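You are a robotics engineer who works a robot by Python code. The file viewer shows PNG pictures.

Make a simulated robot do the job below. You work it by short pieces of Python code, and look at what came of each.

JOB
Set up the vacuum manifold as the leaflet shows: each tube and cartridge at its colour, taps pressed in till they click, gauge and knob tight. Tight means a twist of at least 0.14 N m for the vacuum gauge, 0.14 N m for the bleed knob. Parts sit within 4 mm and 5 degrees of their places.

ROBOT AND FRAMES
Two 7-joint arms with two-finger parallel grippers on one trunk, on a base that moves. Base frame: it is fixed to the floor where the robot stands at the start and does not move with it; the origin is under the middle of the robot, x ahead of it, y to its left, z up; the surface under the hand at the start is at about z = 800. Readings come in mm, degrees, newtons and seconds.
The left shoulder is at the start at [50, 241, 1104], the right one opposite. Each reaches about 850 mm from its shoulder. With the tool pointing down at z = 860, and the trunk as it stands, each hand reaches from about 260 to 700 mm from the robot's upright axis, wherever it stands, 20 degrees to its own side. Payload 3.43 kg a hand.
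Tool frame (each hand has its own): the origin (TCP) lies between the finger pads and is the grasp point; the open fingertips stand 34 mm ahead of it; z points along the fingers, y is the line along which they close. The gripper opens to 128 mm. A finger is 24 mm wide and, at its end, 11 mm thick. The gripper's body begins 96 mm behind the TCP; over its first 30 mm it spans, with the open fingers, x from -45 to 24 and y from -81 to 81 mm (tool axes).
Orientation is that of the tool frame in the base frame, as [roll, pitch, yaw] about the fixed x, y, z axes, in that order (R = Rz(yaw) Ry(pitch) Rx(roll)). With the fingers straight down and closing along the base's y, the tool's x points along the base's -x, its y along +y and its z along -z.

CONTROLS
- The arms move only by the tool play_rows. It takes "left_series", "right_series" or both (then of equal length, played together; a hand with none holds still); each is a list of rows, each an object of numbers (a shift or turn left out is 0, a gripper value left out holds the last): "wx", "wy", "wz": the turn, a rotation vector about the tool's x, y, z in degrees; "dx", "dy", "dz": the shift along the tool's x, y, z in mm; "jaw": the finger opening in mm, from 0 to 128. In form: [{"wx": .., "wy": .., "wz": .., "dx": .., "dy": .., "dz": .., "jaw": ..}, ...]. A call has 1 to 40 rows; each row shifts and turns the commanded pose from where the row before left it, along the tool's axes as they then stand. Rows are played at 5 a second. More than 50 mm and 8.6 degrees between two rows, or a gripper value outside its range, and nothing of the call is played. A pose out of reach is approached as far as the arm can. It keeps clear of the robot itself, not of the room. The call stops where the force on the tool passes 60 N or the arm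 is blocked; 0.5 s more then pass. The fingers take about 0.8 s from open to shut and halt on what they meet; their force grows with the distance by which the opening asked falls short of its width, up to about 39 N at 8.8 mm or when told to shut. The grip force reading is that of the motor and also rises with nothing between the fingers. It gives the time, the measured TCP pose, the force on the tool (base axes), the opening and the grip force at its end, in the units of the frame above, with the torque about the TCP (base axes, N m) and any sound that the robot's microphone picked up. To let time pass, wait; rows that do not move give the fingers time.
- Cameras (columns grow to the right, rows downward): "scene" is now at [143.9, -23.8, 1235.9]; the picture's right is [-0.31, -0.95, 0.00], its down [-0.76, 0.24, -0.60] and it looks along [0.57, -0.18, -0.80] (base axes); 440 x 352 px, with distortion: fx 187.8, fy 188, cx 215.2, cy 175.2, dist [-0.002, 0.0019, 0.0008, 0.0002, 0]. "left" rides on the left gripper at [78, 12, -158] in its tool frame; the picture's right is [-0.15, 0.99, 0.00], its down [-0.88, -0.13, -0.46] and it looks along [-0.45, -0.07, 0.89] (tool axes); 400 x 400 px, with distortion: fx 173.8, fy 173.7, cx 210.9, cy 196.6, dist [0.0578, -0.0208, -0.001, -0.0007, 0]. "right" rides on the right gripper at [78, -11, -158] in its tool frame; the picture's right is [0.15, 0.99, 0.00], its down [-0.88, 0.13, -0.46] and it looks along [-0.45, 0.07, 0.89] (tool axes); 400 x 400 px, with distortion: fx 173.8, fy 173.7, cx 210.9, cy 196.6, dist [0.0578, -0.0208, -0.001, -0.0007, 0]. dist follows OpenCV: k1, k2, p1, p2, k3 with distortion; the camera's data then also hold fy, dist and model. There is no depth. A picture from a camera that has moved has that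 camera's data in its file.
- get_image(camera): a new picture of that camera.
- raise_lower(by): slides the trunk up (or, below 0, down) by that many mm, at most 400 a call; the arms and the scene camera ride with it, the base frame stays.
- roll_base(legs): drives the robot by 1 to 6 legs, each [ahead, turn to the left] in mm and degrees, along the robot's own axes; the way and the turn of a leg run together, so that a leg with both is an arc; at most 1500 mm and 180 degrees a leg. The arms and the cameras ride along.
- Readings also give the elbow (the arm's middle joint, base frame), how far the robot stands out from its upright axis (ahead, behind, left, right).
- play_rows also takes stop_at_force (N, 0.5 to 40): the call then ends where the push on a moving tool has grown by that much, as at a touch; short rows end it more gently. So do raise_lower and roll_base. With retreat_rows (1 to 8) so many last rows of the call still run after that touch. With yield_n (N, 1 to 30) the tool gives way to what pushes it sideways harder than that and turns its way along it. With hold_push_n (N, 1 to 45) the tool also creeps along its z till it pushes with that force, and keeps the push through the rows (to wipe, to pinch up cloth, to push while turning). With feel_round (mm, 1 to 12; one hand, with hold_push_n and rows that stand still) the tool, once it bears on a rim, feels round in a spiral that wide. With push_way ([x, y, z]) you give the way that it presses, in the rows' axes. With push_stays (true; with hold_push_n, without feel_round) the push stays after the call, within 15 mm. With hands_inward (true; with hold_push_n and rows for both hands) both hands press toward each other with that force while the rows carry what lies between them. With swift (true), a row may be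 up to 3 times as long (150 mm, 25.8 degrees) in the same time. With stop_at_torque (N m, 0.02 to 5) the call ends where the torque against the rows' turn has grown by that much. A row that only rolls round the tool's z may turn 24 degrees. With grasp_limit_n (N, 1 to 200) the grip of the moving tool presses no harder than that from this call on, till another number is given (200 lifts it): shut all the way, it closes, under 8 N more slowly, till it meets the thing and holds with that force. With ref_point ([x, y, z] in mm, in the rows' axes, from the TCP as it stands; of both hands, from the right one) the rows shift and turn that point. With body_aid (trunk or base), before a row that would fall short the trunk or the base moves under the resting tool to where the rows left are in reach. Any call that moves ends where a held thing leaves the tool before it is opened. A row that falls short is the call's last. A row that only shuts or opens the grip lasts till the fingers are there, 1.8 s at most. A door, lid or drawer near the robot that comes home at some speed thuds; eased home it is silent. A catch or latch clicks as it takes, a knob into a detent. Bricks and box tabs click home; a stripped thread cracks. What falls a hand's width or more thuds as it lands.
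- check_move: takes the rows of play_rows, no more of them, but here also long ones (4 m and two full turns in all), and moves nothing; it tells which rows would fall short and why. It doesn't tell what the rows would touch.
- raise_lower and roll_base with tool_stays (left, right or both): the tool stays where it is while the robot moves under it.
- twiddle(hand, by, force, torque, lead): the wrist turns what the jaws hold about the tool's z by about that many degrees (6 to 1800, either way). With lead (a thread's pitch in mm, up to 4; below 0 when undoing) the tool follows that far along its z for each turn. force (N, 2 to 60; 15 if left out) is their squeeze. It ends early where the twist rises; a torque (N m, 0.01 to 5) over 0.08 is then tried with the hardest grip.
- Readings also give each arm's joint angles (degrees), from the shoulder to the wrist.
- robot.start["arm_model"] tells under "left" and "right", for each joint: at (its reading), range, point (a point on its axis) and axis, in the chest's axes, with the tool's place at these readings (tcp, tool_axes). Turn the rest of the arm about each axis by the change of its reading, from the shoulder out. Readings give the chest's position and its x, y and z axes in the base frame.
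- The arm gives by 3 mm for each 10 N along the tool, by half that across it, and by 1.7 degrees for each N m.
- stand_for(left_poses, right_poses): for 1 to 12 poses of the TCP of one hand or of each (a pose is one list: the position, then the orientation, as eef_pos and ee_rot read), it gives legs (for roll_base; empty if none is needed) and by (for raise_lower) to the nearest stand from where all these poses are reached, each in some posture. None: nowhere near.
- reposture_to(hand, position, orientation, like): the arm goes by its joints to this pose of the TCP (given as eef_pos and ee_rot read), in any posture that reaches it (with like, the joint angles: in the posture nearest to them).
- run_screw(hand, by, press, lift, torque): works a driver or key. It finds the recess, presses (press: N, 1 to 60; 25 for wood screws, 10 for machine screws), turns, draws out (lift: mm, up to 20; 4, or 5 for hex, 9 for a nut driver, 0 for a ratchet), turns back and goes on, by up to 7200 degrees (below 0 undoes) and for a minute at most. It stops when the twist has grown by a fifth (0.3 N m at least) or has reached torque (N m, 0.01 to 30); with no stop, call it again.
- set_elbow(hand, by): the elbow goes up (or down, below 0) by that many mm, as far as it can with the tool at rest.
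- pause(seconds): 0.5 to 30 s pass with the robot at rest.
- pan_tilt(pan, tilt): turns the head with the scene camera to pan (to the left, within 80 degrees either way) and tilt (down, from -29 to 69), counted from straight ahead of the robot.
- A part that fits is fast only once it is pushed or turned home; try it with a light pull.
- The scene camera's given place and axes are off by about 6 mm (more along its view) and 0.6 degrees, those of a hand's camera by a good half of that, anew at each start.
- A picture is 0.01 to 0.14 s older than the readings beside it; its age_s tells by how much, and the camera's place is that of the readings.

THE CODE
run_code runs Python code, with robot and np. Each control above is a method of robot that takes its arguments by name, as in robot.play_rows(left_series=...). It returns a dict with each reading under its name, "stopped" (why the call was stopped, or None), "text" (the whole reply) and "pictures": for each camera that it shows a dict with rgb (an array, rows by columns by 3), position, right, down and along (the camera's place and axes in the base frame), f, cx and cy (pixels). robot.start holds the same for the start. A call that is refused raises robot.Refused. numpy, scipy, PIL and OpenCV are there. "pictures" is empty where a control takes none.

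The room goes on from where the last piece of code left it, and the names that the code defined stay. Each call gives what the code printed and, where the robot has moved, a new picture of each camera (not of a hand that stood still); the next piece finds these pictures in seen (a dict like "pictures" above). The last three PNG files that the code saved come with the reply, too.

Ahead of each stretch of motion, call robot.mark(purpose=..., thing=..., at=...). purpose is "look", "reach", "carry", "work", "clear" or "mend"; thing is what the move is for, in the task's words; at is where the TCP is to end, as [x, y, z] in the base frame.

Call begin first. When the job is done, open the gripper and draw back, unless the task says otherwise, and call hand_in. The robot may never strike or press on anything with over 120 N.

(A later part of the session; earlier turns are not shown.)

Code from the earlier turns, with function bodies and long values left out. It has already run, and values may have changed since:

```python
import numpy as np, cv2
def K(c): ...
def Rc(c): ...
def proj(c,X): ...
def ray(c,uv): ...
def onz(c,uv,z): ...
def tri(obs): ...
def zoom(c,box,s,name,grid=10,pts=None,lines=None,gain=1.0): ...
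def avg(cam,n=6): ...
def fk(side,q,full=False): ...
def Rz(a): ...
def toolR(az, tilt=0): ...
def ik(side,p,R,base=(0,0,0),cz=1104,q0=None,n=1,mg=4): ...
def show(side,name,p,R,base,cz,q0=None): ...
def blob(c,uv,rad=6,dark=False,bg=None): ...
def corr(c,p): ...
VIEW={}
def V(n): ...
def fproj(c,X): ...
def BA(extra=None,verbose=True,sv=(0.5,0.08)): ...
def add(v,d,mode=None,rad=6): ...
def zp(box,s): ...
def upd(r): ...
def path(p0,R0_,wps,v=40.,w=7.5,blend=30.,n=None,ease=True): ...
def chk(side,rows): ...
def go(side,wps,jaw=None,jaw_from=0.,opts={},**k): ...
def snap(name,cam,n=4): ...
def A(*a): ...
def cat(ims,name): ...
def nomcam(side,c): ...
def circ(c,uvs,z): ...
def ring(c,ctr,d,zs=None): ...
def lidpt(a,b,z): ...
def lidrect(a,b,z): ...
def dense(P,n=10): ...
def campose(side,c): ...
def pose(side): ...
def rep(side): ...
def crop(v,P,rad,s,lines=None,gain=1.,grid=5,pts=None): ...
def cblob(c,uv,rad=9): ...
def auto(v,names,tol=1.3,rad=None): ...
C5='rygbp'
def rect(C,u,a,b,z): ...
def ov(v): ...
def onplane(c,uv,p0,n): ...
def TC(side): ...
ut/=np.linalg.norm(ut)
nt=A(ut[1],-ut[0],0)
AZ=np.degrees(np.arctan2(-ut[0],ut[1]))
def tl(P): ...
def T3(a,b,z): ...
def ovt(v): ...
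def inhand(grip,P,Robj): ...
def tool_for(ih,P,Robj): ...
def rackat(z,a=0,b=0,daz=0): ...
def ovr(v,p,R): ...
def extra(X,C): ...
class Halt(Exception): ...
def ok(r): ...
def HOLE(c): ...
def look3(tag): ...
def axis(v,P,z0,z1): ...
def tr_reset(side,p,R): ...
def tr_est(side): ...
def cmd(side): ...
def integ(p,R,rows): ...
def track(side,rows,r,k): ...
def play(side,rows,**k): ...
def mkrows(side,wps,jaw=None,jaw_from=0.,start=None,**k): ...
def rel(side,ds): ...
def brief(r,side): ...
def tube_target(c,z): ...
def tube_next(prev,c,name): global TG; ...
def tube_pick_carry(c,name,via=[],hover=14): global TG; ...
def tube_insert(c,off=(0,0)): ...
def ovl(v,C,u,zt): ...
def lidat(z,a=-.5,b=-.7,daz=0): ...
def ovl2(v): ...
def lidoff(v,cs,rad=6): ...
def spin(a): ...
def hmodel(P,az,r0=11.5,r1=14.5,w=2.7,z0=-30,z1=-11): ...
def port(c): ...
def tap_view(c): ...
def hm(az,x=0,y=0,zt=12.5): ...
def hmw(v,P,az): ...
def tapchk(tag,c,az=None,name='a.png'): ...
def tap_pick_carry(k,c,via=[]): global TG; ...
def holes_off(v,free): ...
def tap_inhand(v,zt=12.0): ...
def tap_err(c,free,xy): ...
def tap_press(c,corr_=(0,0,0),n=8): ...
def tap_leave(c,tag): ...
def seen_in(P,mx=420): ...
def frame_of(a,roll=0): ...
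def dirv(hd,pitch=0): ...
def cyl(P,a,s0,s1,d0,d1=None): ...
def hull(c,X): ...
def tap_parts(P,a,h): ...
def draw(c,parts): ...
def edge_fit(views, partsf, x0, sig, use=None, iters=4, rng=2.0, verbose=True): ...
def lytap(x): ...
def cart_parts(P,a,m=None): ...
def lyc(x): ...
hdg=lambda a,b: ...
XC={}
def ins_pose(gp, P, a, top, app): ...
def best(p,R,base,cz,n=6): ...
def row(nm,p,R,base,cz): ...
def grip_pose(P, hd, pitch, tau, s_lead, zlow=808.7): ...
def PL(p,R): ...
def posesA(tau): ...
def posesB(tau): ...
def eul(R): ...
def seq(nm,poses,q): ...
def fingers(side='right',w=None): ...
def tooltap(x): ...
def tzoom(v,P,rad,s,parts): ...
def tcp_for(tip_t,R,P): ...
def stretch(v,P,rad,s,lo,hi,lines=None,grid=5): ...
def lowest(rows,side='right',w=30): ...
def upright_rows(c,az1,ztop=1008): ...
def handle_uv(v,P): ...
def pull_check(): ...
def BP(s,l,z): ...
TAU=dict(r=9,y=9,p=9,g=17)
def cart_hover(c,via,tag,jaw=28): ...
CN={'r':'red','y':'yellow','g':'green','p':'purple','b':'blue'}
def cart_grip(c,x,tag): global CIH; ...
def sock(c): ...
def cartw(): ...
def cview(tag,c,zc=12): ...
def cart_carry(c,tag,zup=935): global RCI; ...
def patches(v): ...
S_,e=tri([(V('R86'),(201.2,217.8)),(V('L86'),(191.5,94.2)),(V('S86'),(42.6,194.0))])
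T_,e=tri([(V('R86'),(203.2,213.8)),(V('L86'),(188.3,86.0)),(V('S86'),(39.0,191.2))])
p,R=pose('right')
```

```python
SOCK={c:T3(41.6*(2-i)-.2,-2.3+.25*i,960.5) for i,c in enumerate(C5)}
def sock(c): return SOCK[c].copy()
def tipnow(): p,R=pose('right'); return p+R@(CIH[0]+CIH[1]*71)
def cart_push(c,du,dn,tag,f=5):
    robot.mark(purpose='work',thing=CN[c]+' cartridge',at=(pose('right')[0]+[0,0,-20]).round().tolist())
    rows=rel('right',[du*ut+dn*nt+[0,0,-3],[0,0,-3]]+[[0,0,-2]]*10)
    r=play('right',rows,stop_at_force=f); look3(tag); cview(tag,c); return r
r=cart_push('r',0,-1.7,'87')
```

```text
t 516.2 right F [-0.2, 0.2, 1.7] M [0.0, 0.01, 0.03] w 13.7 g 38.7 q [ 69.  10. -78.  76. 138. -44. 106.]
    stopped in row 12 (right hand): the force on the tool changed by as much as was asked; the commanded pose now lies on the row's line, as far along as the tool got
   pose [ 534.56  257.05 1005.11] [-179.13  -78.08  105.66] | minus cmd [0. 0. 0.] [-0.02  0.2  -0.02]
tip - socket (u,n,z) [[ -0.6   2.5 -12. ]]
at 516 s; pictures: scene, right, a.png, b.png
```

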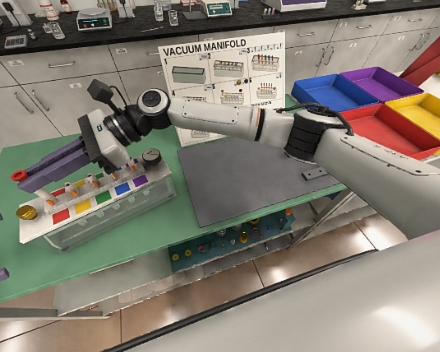

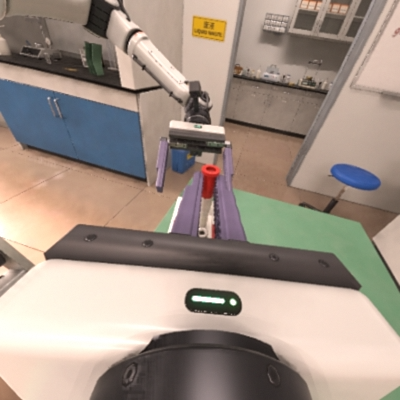

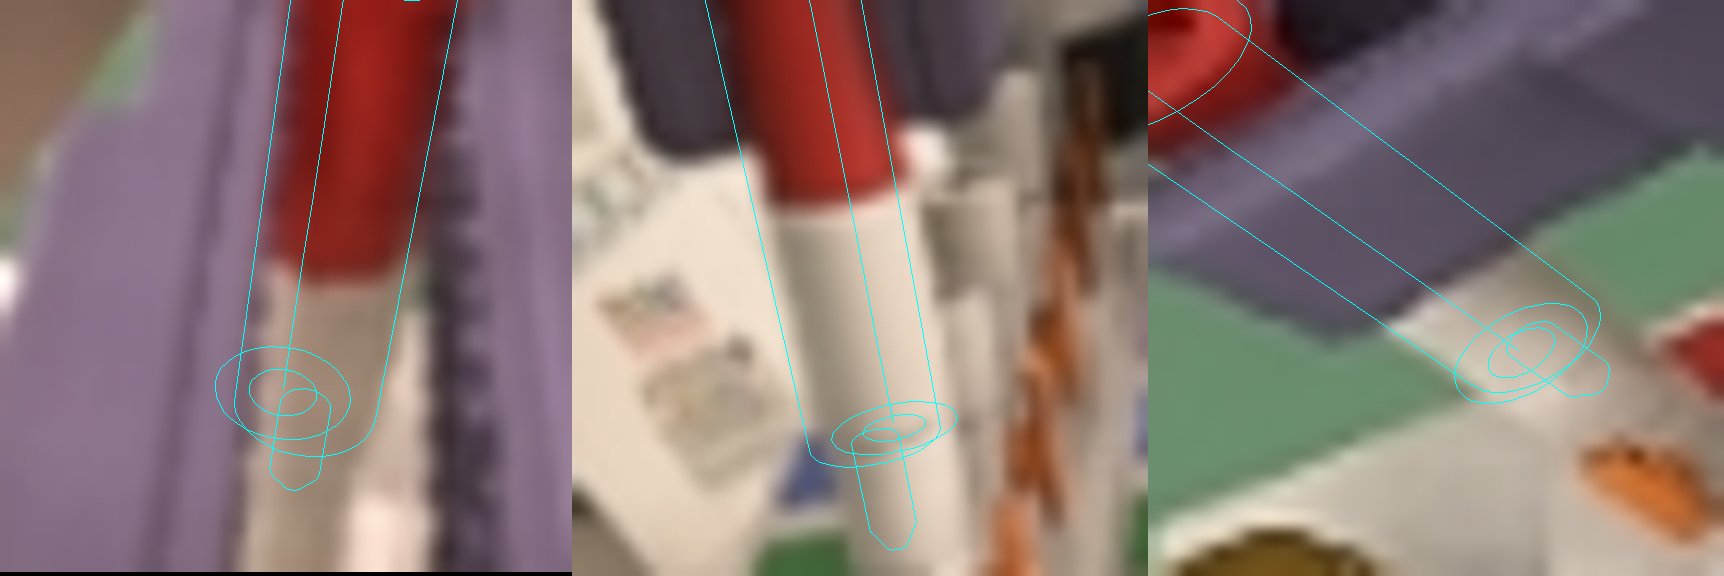

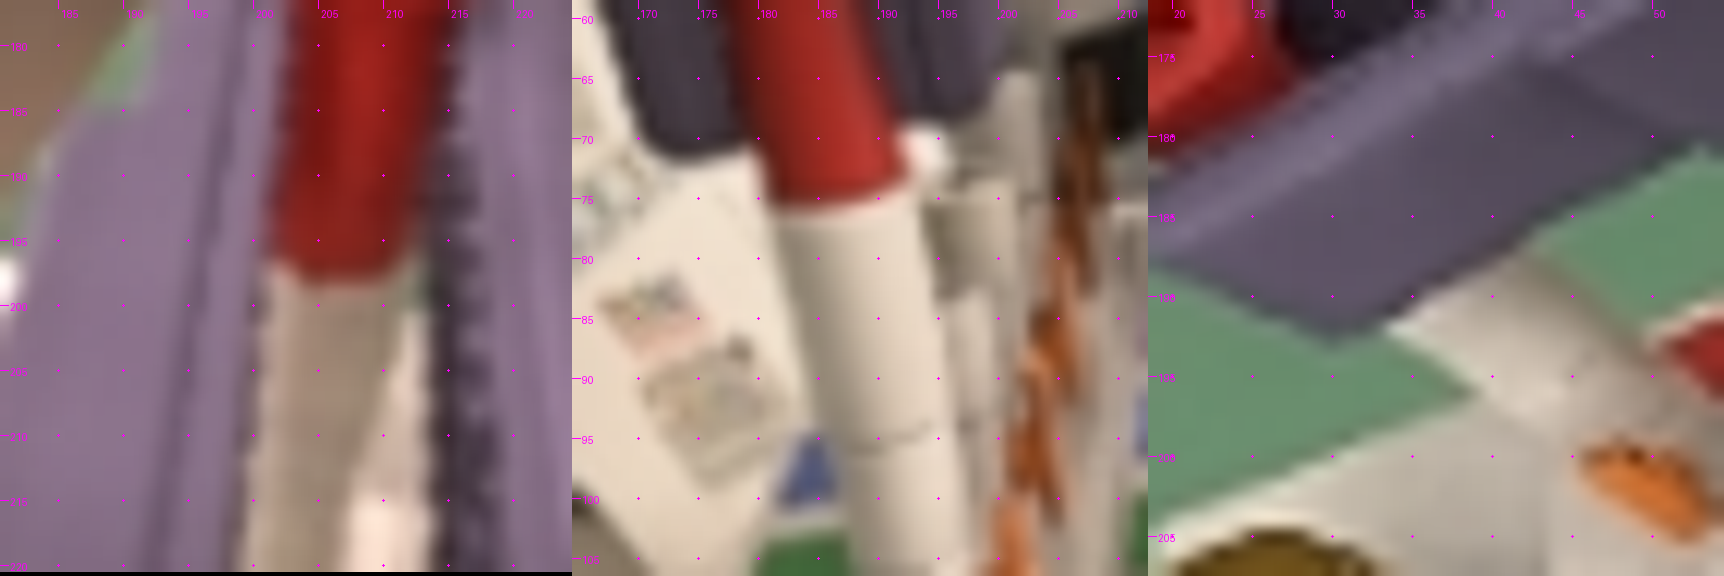

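```python
r=play('right',rel('right',[[0,0,-1]]*5),stop_at_force=12)
zoom(VIEW['S62'][1],(170,45,290,145),10,'a.png',grid=0)
```

```text
t 517.4 right F [0.8, -0.3, 7.5] M [0.19, 0.05, -0.01] w 13.7 g 39.2 q [ 68.  10. -77.  75. 138. -44. 106.]
   pose [ 533.2   256.68 1006.41] [-179.33  -78.73  105.81] | minus cmd [-1.36 -0.37  6.29] [ 0.62  0.34 -0.07]
at 517 s; pictures: scene, a.png
```

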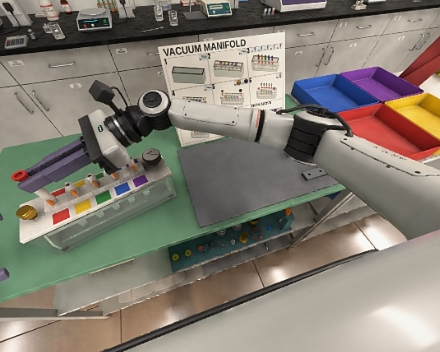

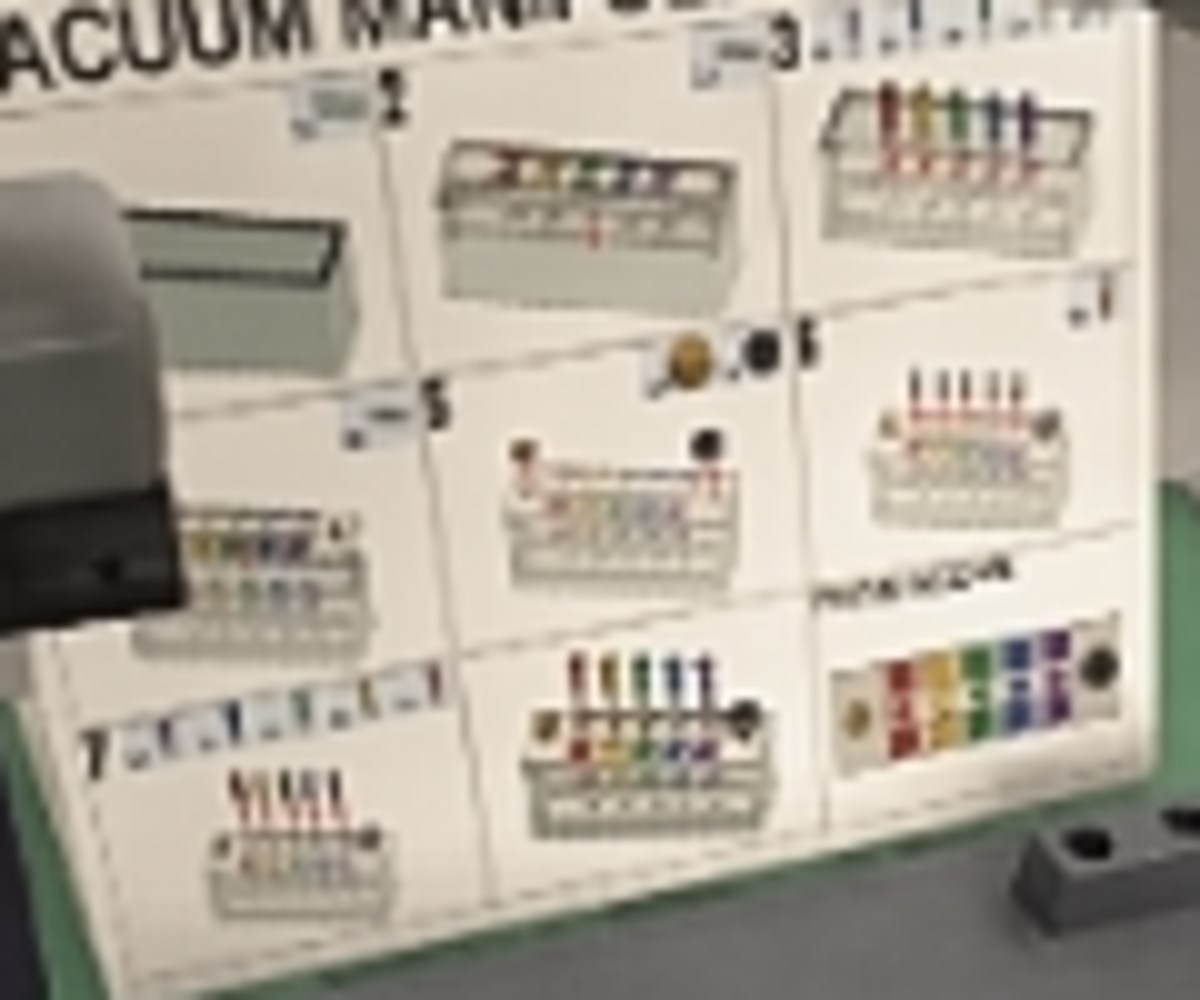

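```python
r=play('right',rel('right',[[0,0,-2],[0,0,-2],[0,0,0]]))
r=play('right',rel('right',[[0,0,4],[0,0,4.5]])+[dict()]); look3('88'); cview('88','r')
```

```text
t 518.1 right F [-0.1, -1.4, 14.4] M [0.26, 0.09, -0.01] w 13.7 g 38.8 q [ 68.  10. -77.  75. 138. -45. 105.]
   pose [ 533.45  255.61 1005.93] [179.98 -79.26 106.65] | minus cmd [-1.11 -1.44  9.81] [1.17 0.36 0.11]
t 518.8 right F [0.5, 2.7, 2.8] M [0.17, 0.0, -0.03] w 13.7 g 38.6 q [ 69.  10. -77.  76. 138. -44. 106.]
   pose [ 533.1   255.94 1005.15] [-179.36  -78.5   105.89] | minus cmd [-1.46 -1.11  0.54] [ 0.4   0.27 -0.01]
tip - socket (u,n,z) [[ -0.8   0.8 -11.8]]
at 519 s; pictures: scene, a.png, b.png
```

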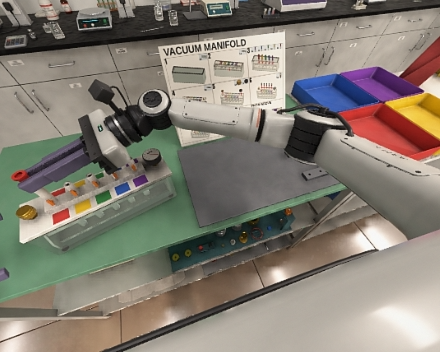

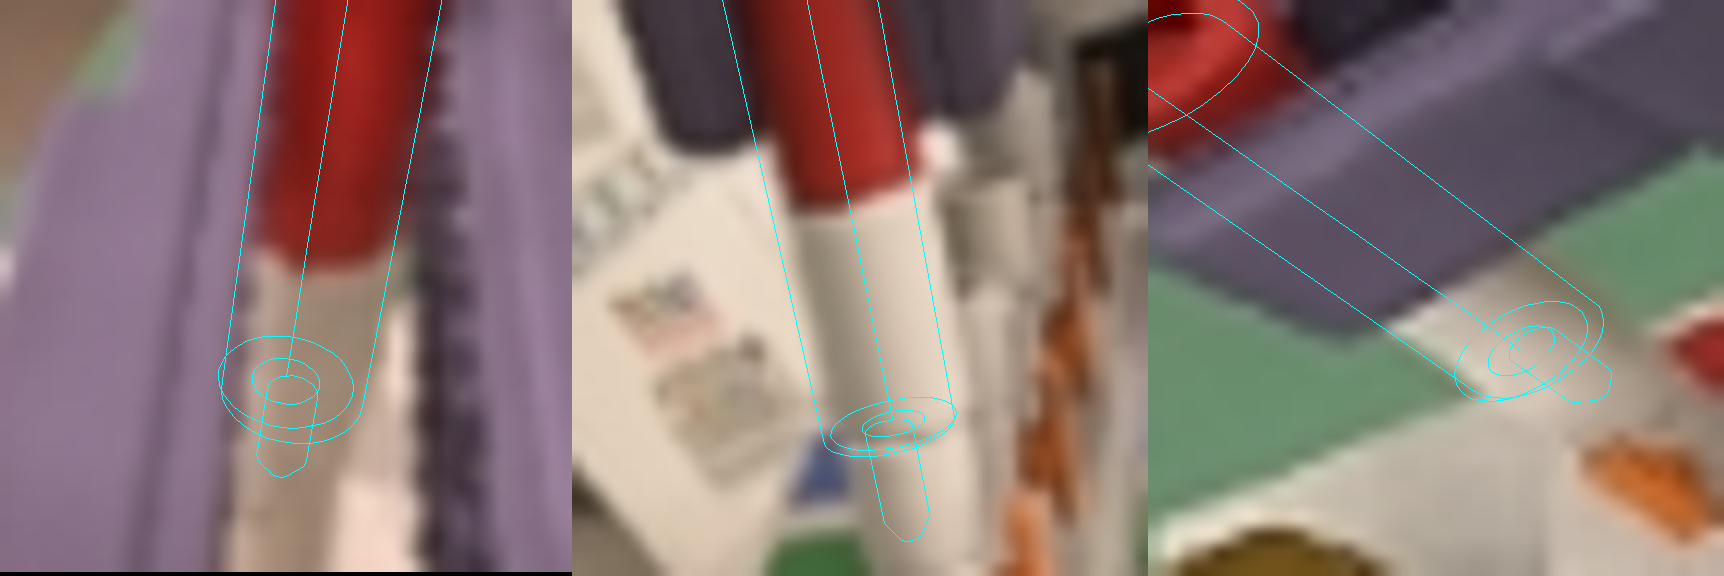

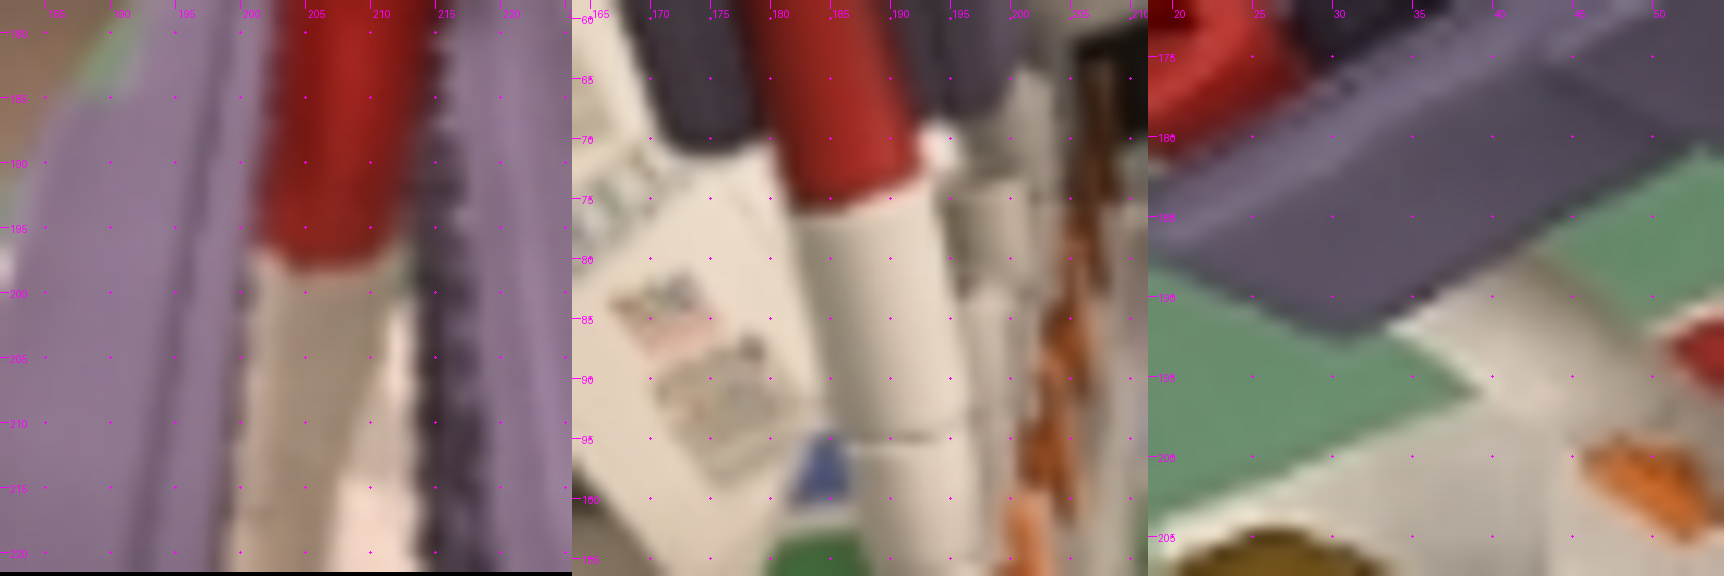

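```python
XC['y']=edge_fit(['R73','R75','R77'],lyc,A(556.4,-542.8,817.1,76.7,-2.5),A(3,3,.3,4,.3))
XC['g']=edge_fit(['R73','R84','R85','R60','R58'],lyc,XC['g'],A(3,3,.5,4,2))
XC['p']=edge_fit(['R73','R75','R84','R85','R21'],lyc,A(646,-492,817,93.6,-2.6),A(3,3,.3,4,.3))
def cart_leave(c,tag):
    p,R=cmd('right'); robot.mark(purpose='clear',thing=CN[c]+' cartridge',at=(p-R[:,2]*34).round().tolist())
    ok(play('right',[dict(jaw=28),dict(),dict(dz=-6),dict(dz=-12),dict(dz=-11),dict(dz=-5)])); look3(tag)
    S=sock(c); parts=cart_parts(S+[0,0,60],A(0,0,-1))
    cat([crop(v+tag,S+[0,0,25],rad,s,lines=draw(V(v+tag),parts),grid=0) for v,rad,s in (('R',36,8),('L',42,7),('S',28,10))],'b.png')
def back_via(c):
    p,R=cmd('right'); a0=AZ-90; a1=XC[c][3] if c in XC else 20; f=lambda s,t:toolR(a0+(a1-a0)*s,t)
    return [((600,-40,1045),f(.1,-55)),((590,-230,1015),f(.55,-10))]
cart_leave('r','89')
x2=cart_hover('y',back_via('y'),'90')
```

```text
[ 555.11 -542.32  816.75   76.36   -2.82] n 398 rms 1.77
[ 527.53 -428.54  812.73   10.02   13.65] n 370 rms 1.41
[ 645.19 -492.34  816.93   93.61   -2.73] n 615 rms 1.45
t 521.0 right F [-0.6, 0.1, -0.2] M [0.0, 0.01, 0.01] w 27.7 g 0.1 q [ 69.  15. -76.  78. 138. -47. 107.]
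   pose [ 542.17  224.17 1012.72] [-177.74  -78.05  104.28] | minus cmd [-0.93 -0.5   0.53] [-0.12  0.45 -0.03]
30 every row is in reach
t 527.5 right F [0.2, -0.9, -0.9] M [0.02, -0.01, 0.01] w 27.7 g 0.0 q [ 88.  77. -96.  66. 102. -82. -87.]
   pose [ 558.66 -528.94  876.62] [ 179.76    8.73 -103.78] | minus cmd [0.31 0.66 0.51] [-0.19  0.28 -0.11]
[ 555.27 -543.58  816.84   76.51   -2.84] n 106 rms 0.72
was [ 555.1 -542.3  816.8   76.4   -2.8]
at 527 s; pictures: scene, right, b.png, a.png
```

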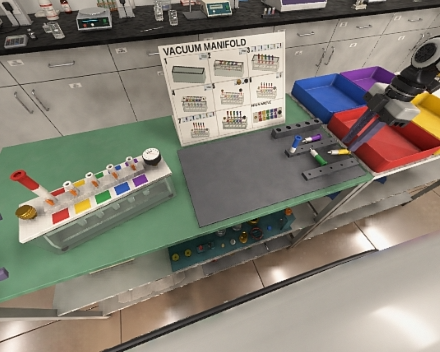

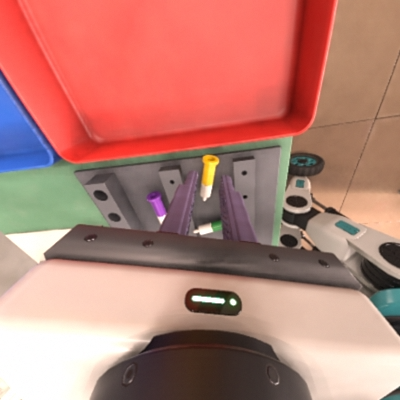

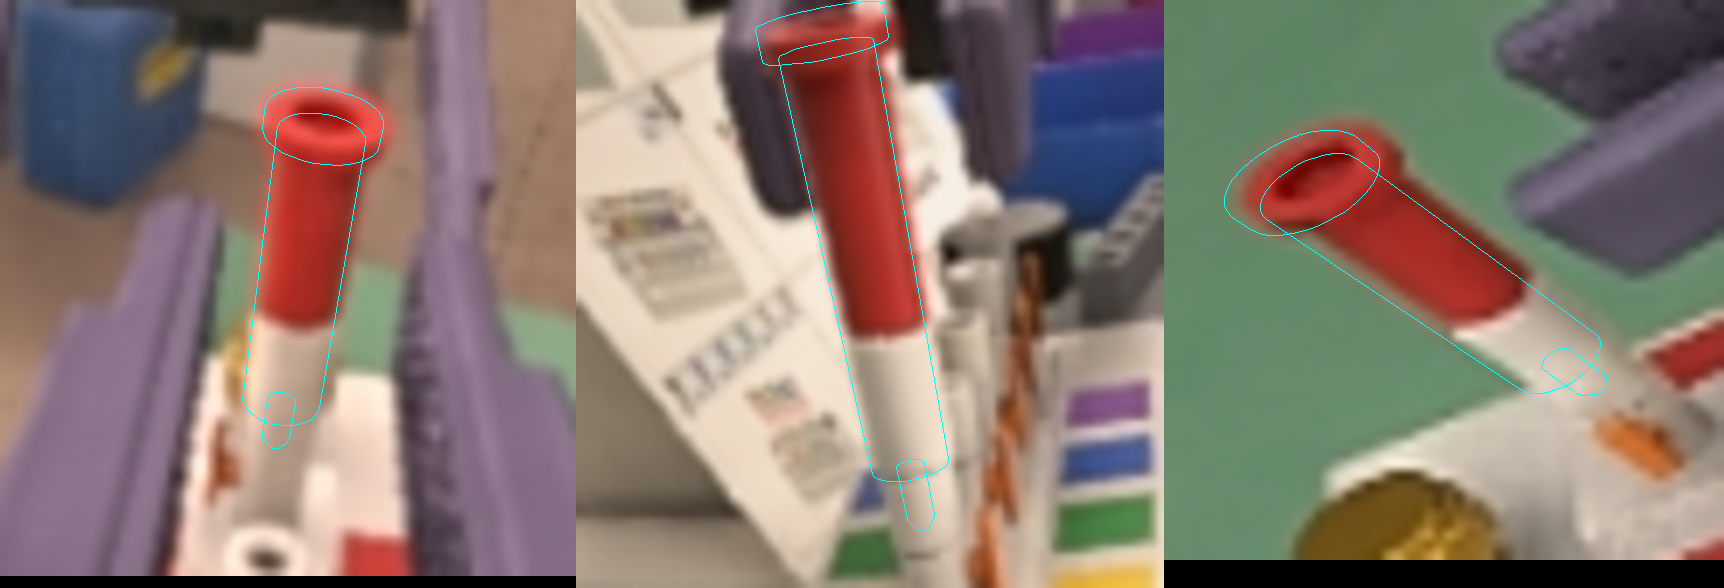

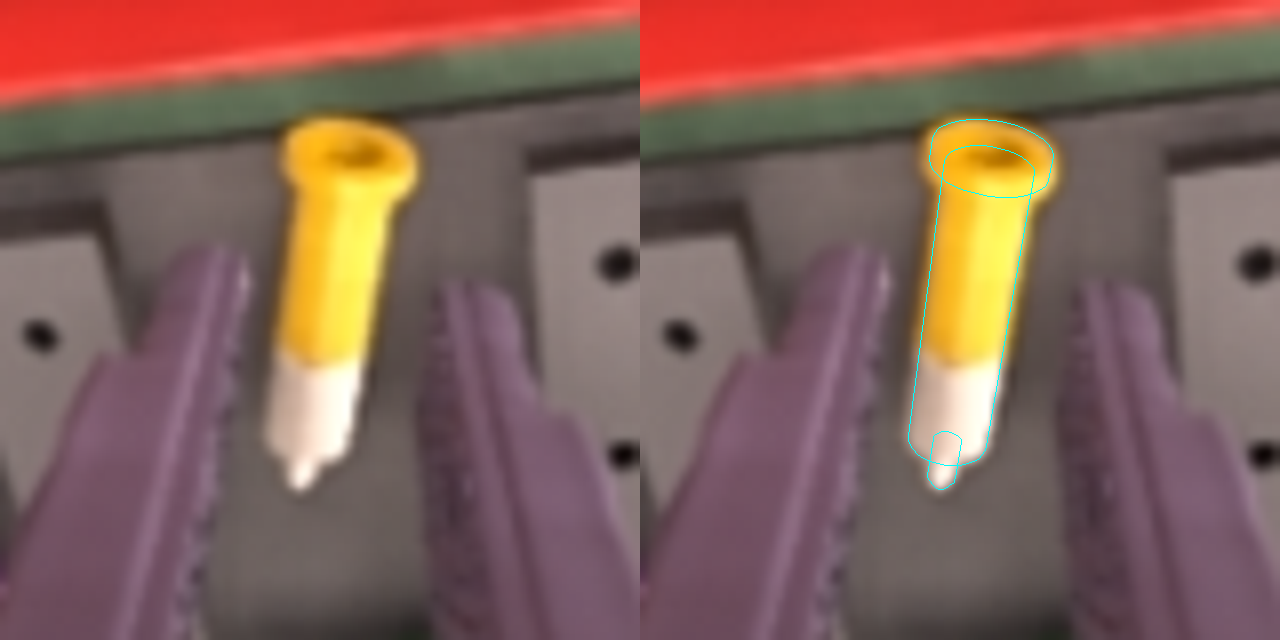

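```python
cart_grip('y',x2,'91')
```

```text
t 529.3 right F [-0.1, 0.6, 0.0] M [0.01, -0.03, -0.05] w 27.7 g 0.1 q [ 84.  76. -97.  64. 103. -78. -88.]
   pose [ 559.5  -528.48  846.25] [ 179.7     8.85 -103.68] | minus cmd [ 0.22 -1.29  1.43] [-0.04  0.31 -0.15]
t 530.5 right F [0.2, -0.1, 1.0] M [0.0, 0.04, 0.0] w 13.8 g 39.4 q [ 84.  76. -97.  64. 103. -78. -88.]
    right_mean force: [-0.26, -0.03, 0.03]
   pose [ 559.44 -528.35  846.77] [ 179.71    8.87 -103.68] | minus cmd [ 0.14 -0.91  1.45] [-0.01  0.27 -0.15]
in hand top [20.52  0.14 26.36] axis [-0.98  0.    0.2 ] tip [-49.     0.31  40.77]
t 531.6 right F [-0.5, 0.4, 0.1] M [0.03, -0.02, 0.04] w 13.8 g 38.9 q [ 86.  77. -96.  66. 102. -80. -87.]
   pose [ 559.13 -526.04  865.01] [ 179.7     8.83 -103.7 ] | minus cmd [-0.13  1.18  1.36] [-0.03  0.26 -0.17]
at 532 s; pictures: scene, right, a.png
```

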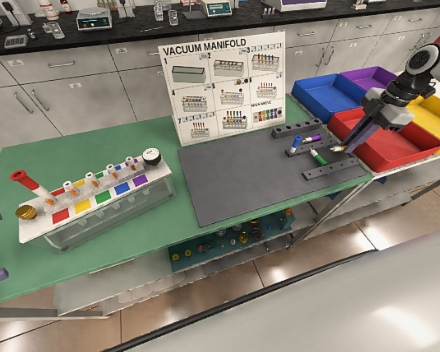

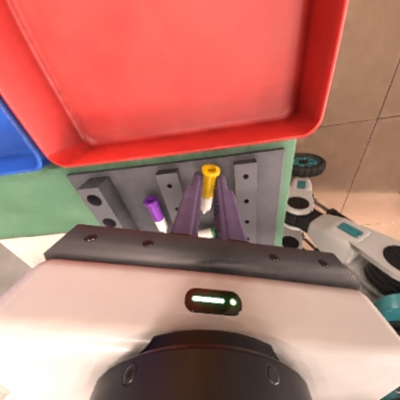

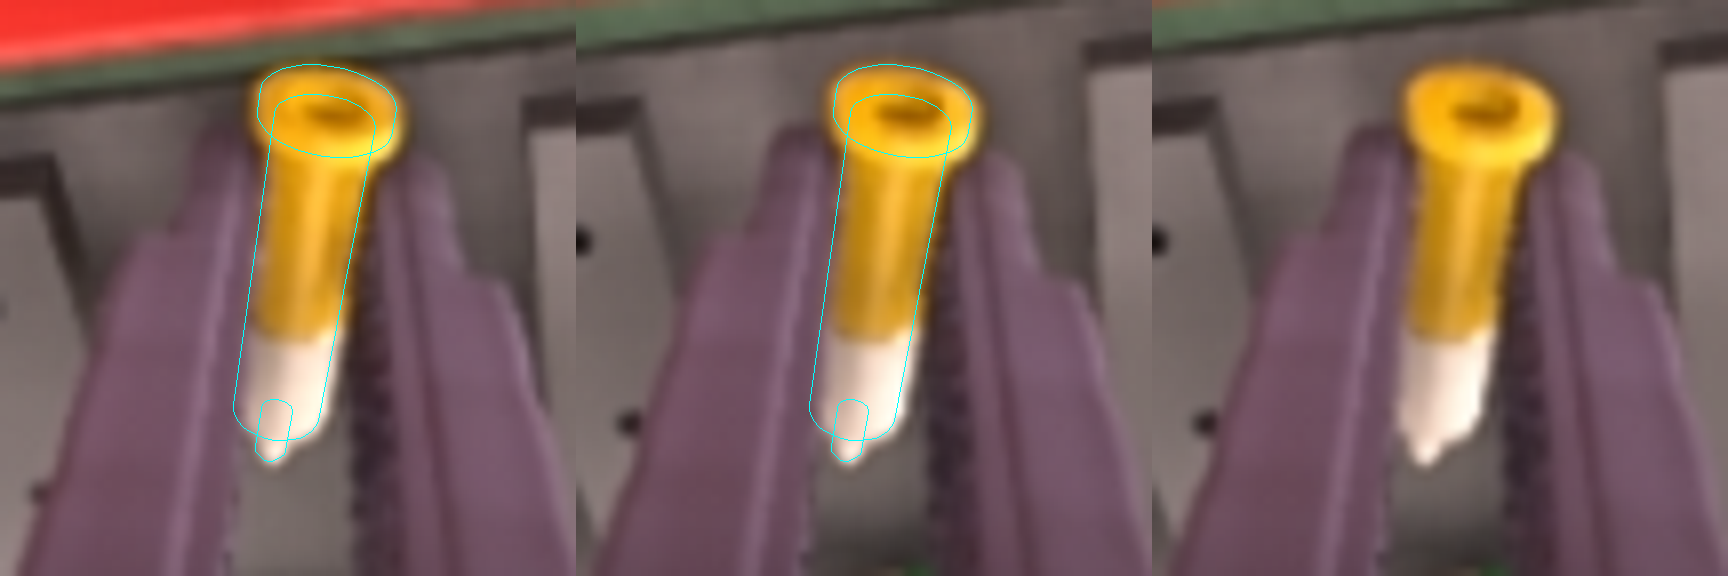

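```python
cart_carry('y','92')
```

```text
38 [ 544.4  215.3 1025.8] every row is in reach
t 539.5 right F [-0.1, 0.6, -0.3] M [-0.01, 0.01, 0.03] w 13.8 g 39.7 q [ 70.  17. -75.  80. 139. -47. 108.]
   pose [ 543.17  215.71 1023.97] [-179.24  -78.56  105.59] | minus cmd [-0.96  0.34 -1.39] [ 0.24  0.2  -0.18]
tip - socket (u,n,z) [[ 1.  -1.1  7.4]]
at 539 s; pictures: scene, right, a.png, b.png
```

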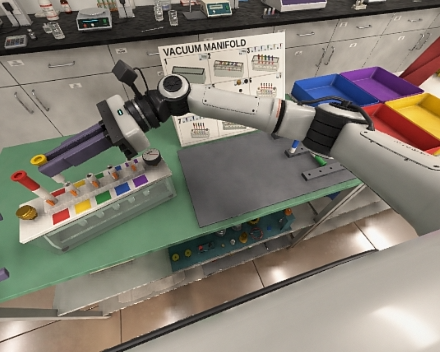

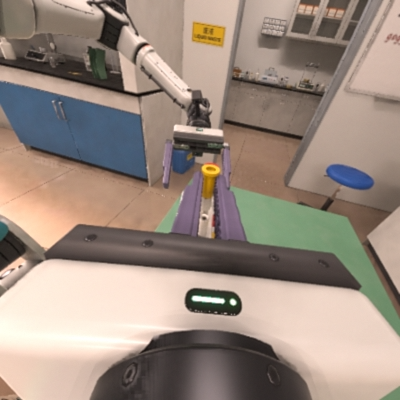

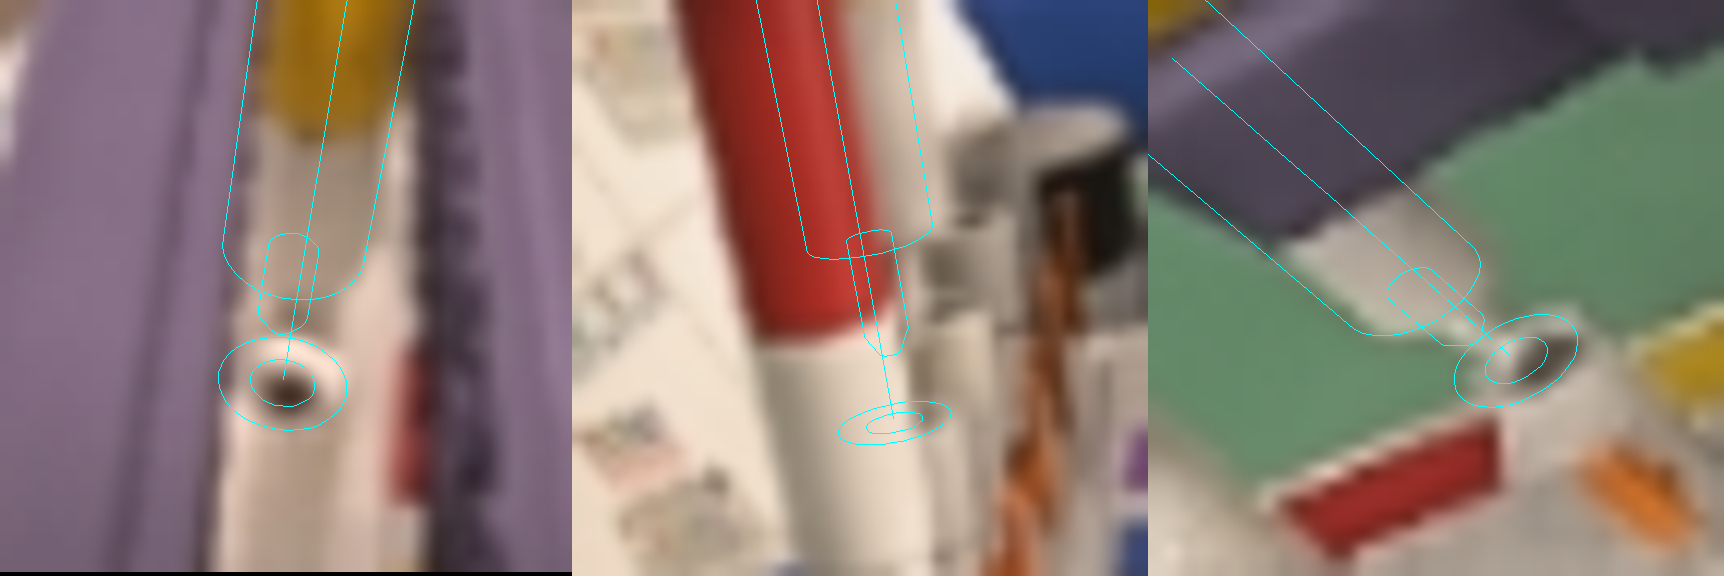

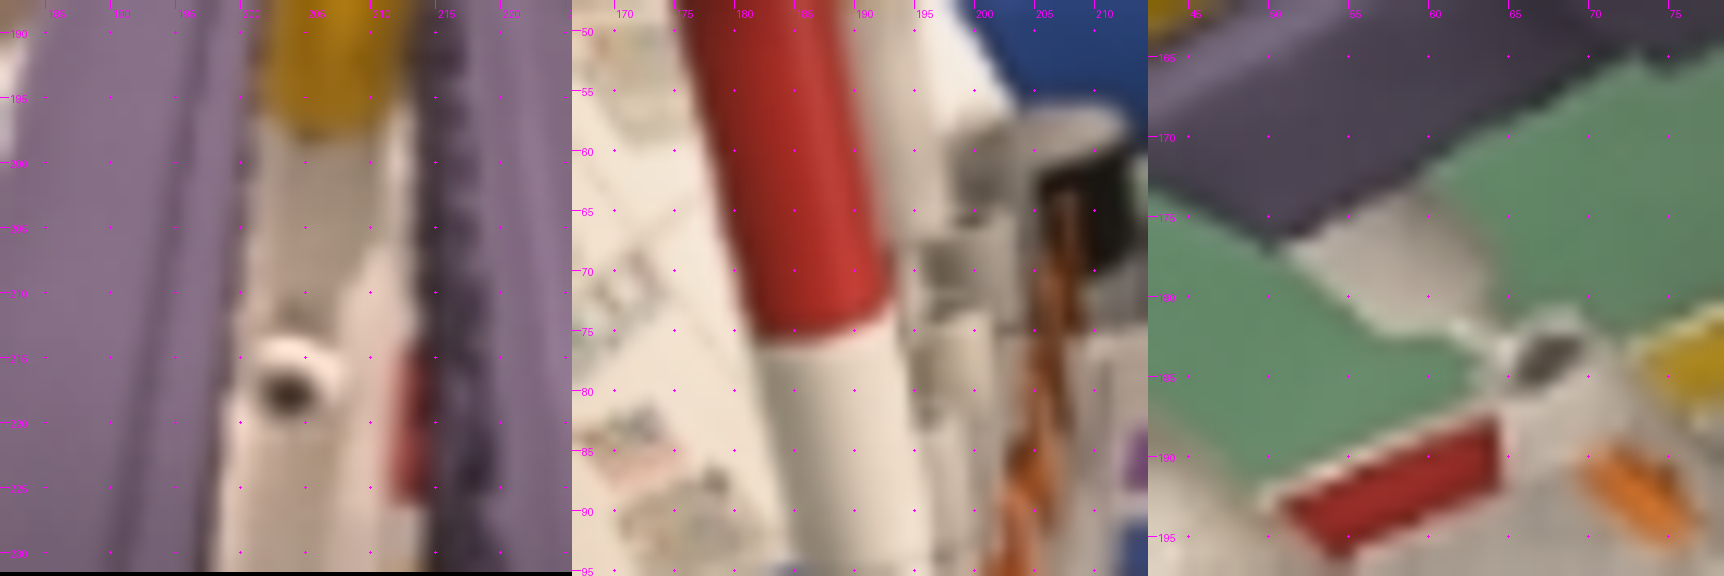

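```python
r=cart_push('y',-1.2,0,'93')
```

```text
t 542.2 right F [-0.2, -0.1, 0.9] M [0.1, -0.03, -0.02] w 13.8 g 38.9 q [ 68.  16. -75.  79. 138. -48. 106.]
    stopped in row 11 (right hand): the force on the tool changed by as much as was asked; the commanded pose now lies on the row's line, as far along as the tool got
   pose [ 543.45  215.22 1007.76] [-179.12  -78.51  105.47] | minus cmd [0. 0. 0.] [ 0.19  0.18 -0.18]
tip - socket (u,n,z) [[ 0.4 -1.  -8.9]]
at 542 s; pictures: scene, right, a.png, b.png
```

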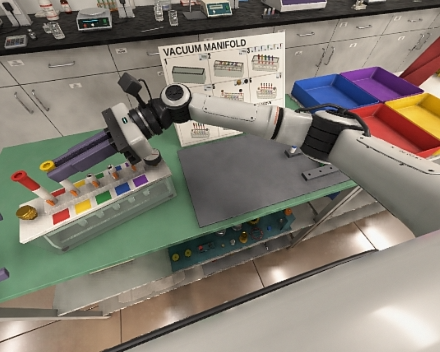

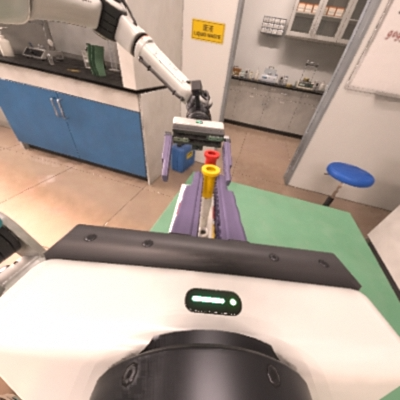

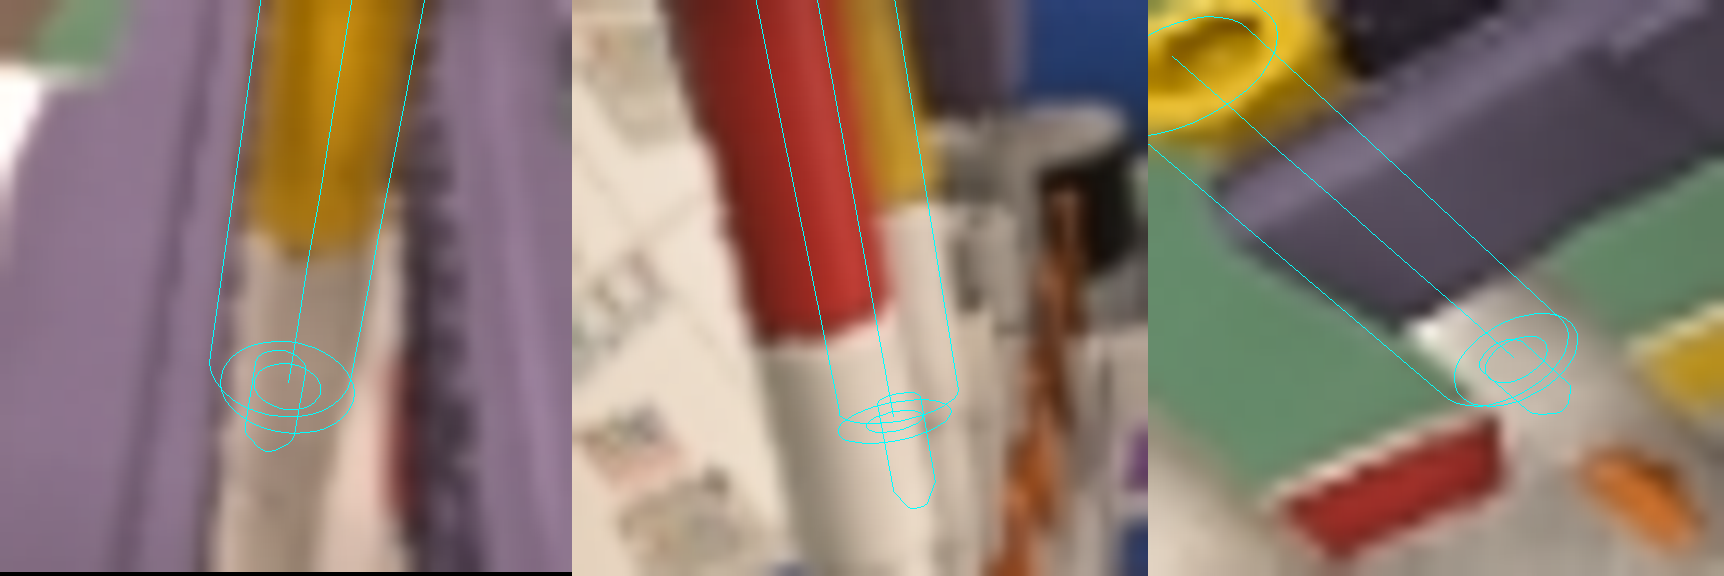

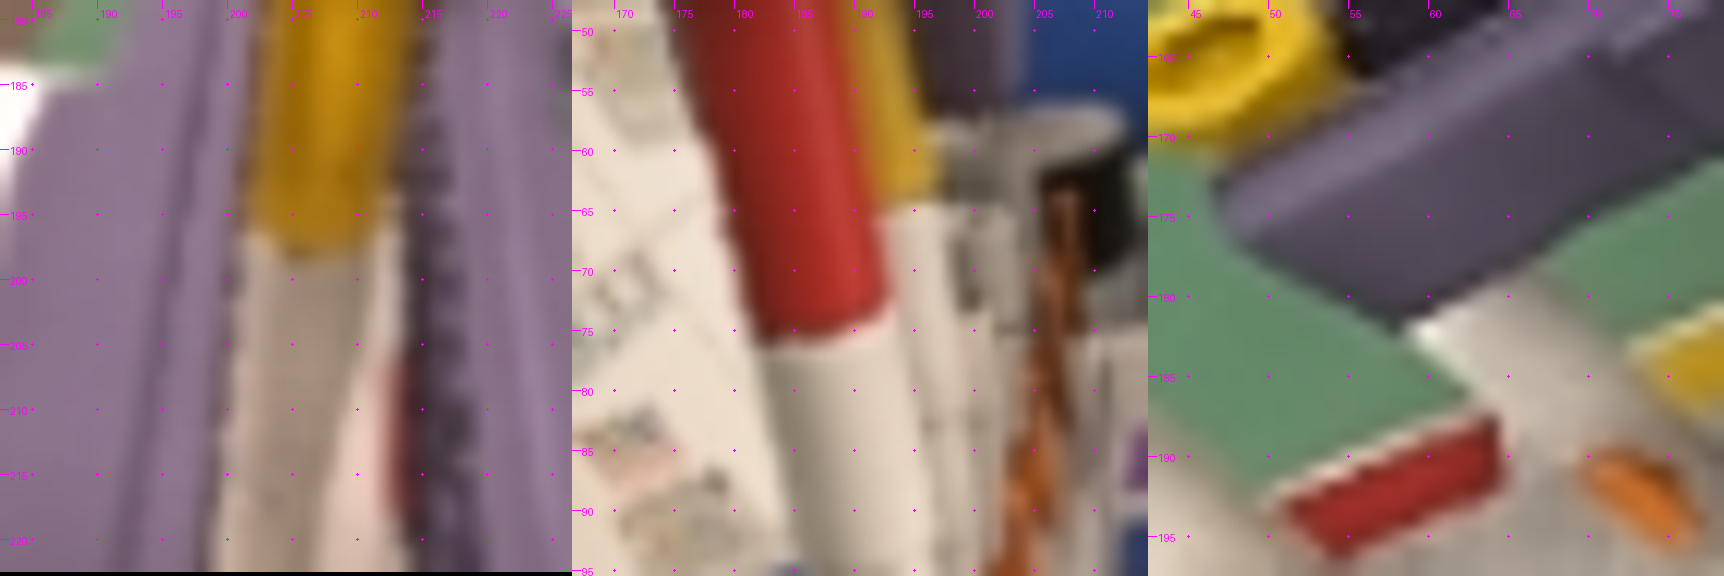

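```python
for vs in (['R73'],['R84'],['R60'],['R58'],['R21']):
    edge_fit(vs,lyc,A(526.5,-429.7,817,10.2,5.3),A(3,3,.05,4,.05))
XC['g']=edge_fit(['R73','R84','R60','R58','R21'],lyc,A(526.5,-429.7,817,10.2,5.3),A(3,3,.05,4,.05))
cat([crop(v,A(*XC['g'][:3])+dirv(XC['g'][3])*35,34,6,lines=draw(V(v),lyc(XC['g'])),grid=0) for v in ('R73','R84','R21','R58')],'c.png')
TAU['g']=15
cart_leave('y','94')
x2=cart_hover('g',back_via('g'),'95')
```

```text
[ 527.69 -425.69  817.     10.42    5.3 ] n 70 rms 0.7
[ 524.59 -429.13  817.01    9.66    5.3 ] n 91 rms 0.96
[ 526.2  -429.96  817.      9.86    5.31] n 61 rms 0.87
[ 527.8  -428.47  817.      9.76    5.3 ] n 67 rms 0.87
[ 527.73 -431.32  817.     11.74    5.3 ] n 80 rms 0.97
[ 527.56 -429.19  816.95   10.      5.29] n 338 rms 1.54
t 544.0 right F [-0.5, 0.4, -0.2] M [-0.02, -0.01, 0.03] w 27.5 g 0.0 q [ 67.  21. -73.  80. 139. -51. 105.]
   pose [ 553.14  182.31 1013.35] [-179.25  -78.63  105.47] | minus cmd [ 0.11 -0.5  -0.66] [ 0.31  0.17 -0.32]
23 every row is in reach
t 548.9 right F [-0.5, -0.3, 0.4] M [0.0, -0.01, 0.01] w 27.5 g 0.0 q [ 79.  92. -89. 107.  85. -66.   8.]
   pose [ 532.73 -428.13  877.63] [ 179.96   14.92 -169.9 ] | minus cmd [-0.55  0.05  1.15] [0.06 0.06 0.11]
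[ 528.48 -428.89  817.     10.56    5.35] n 54 rms 0.88
was [ 527.6 -429.2  816.9   10.     5.3]
at 549 s; pictures: scene, right, c.png, b.png, a.png
```

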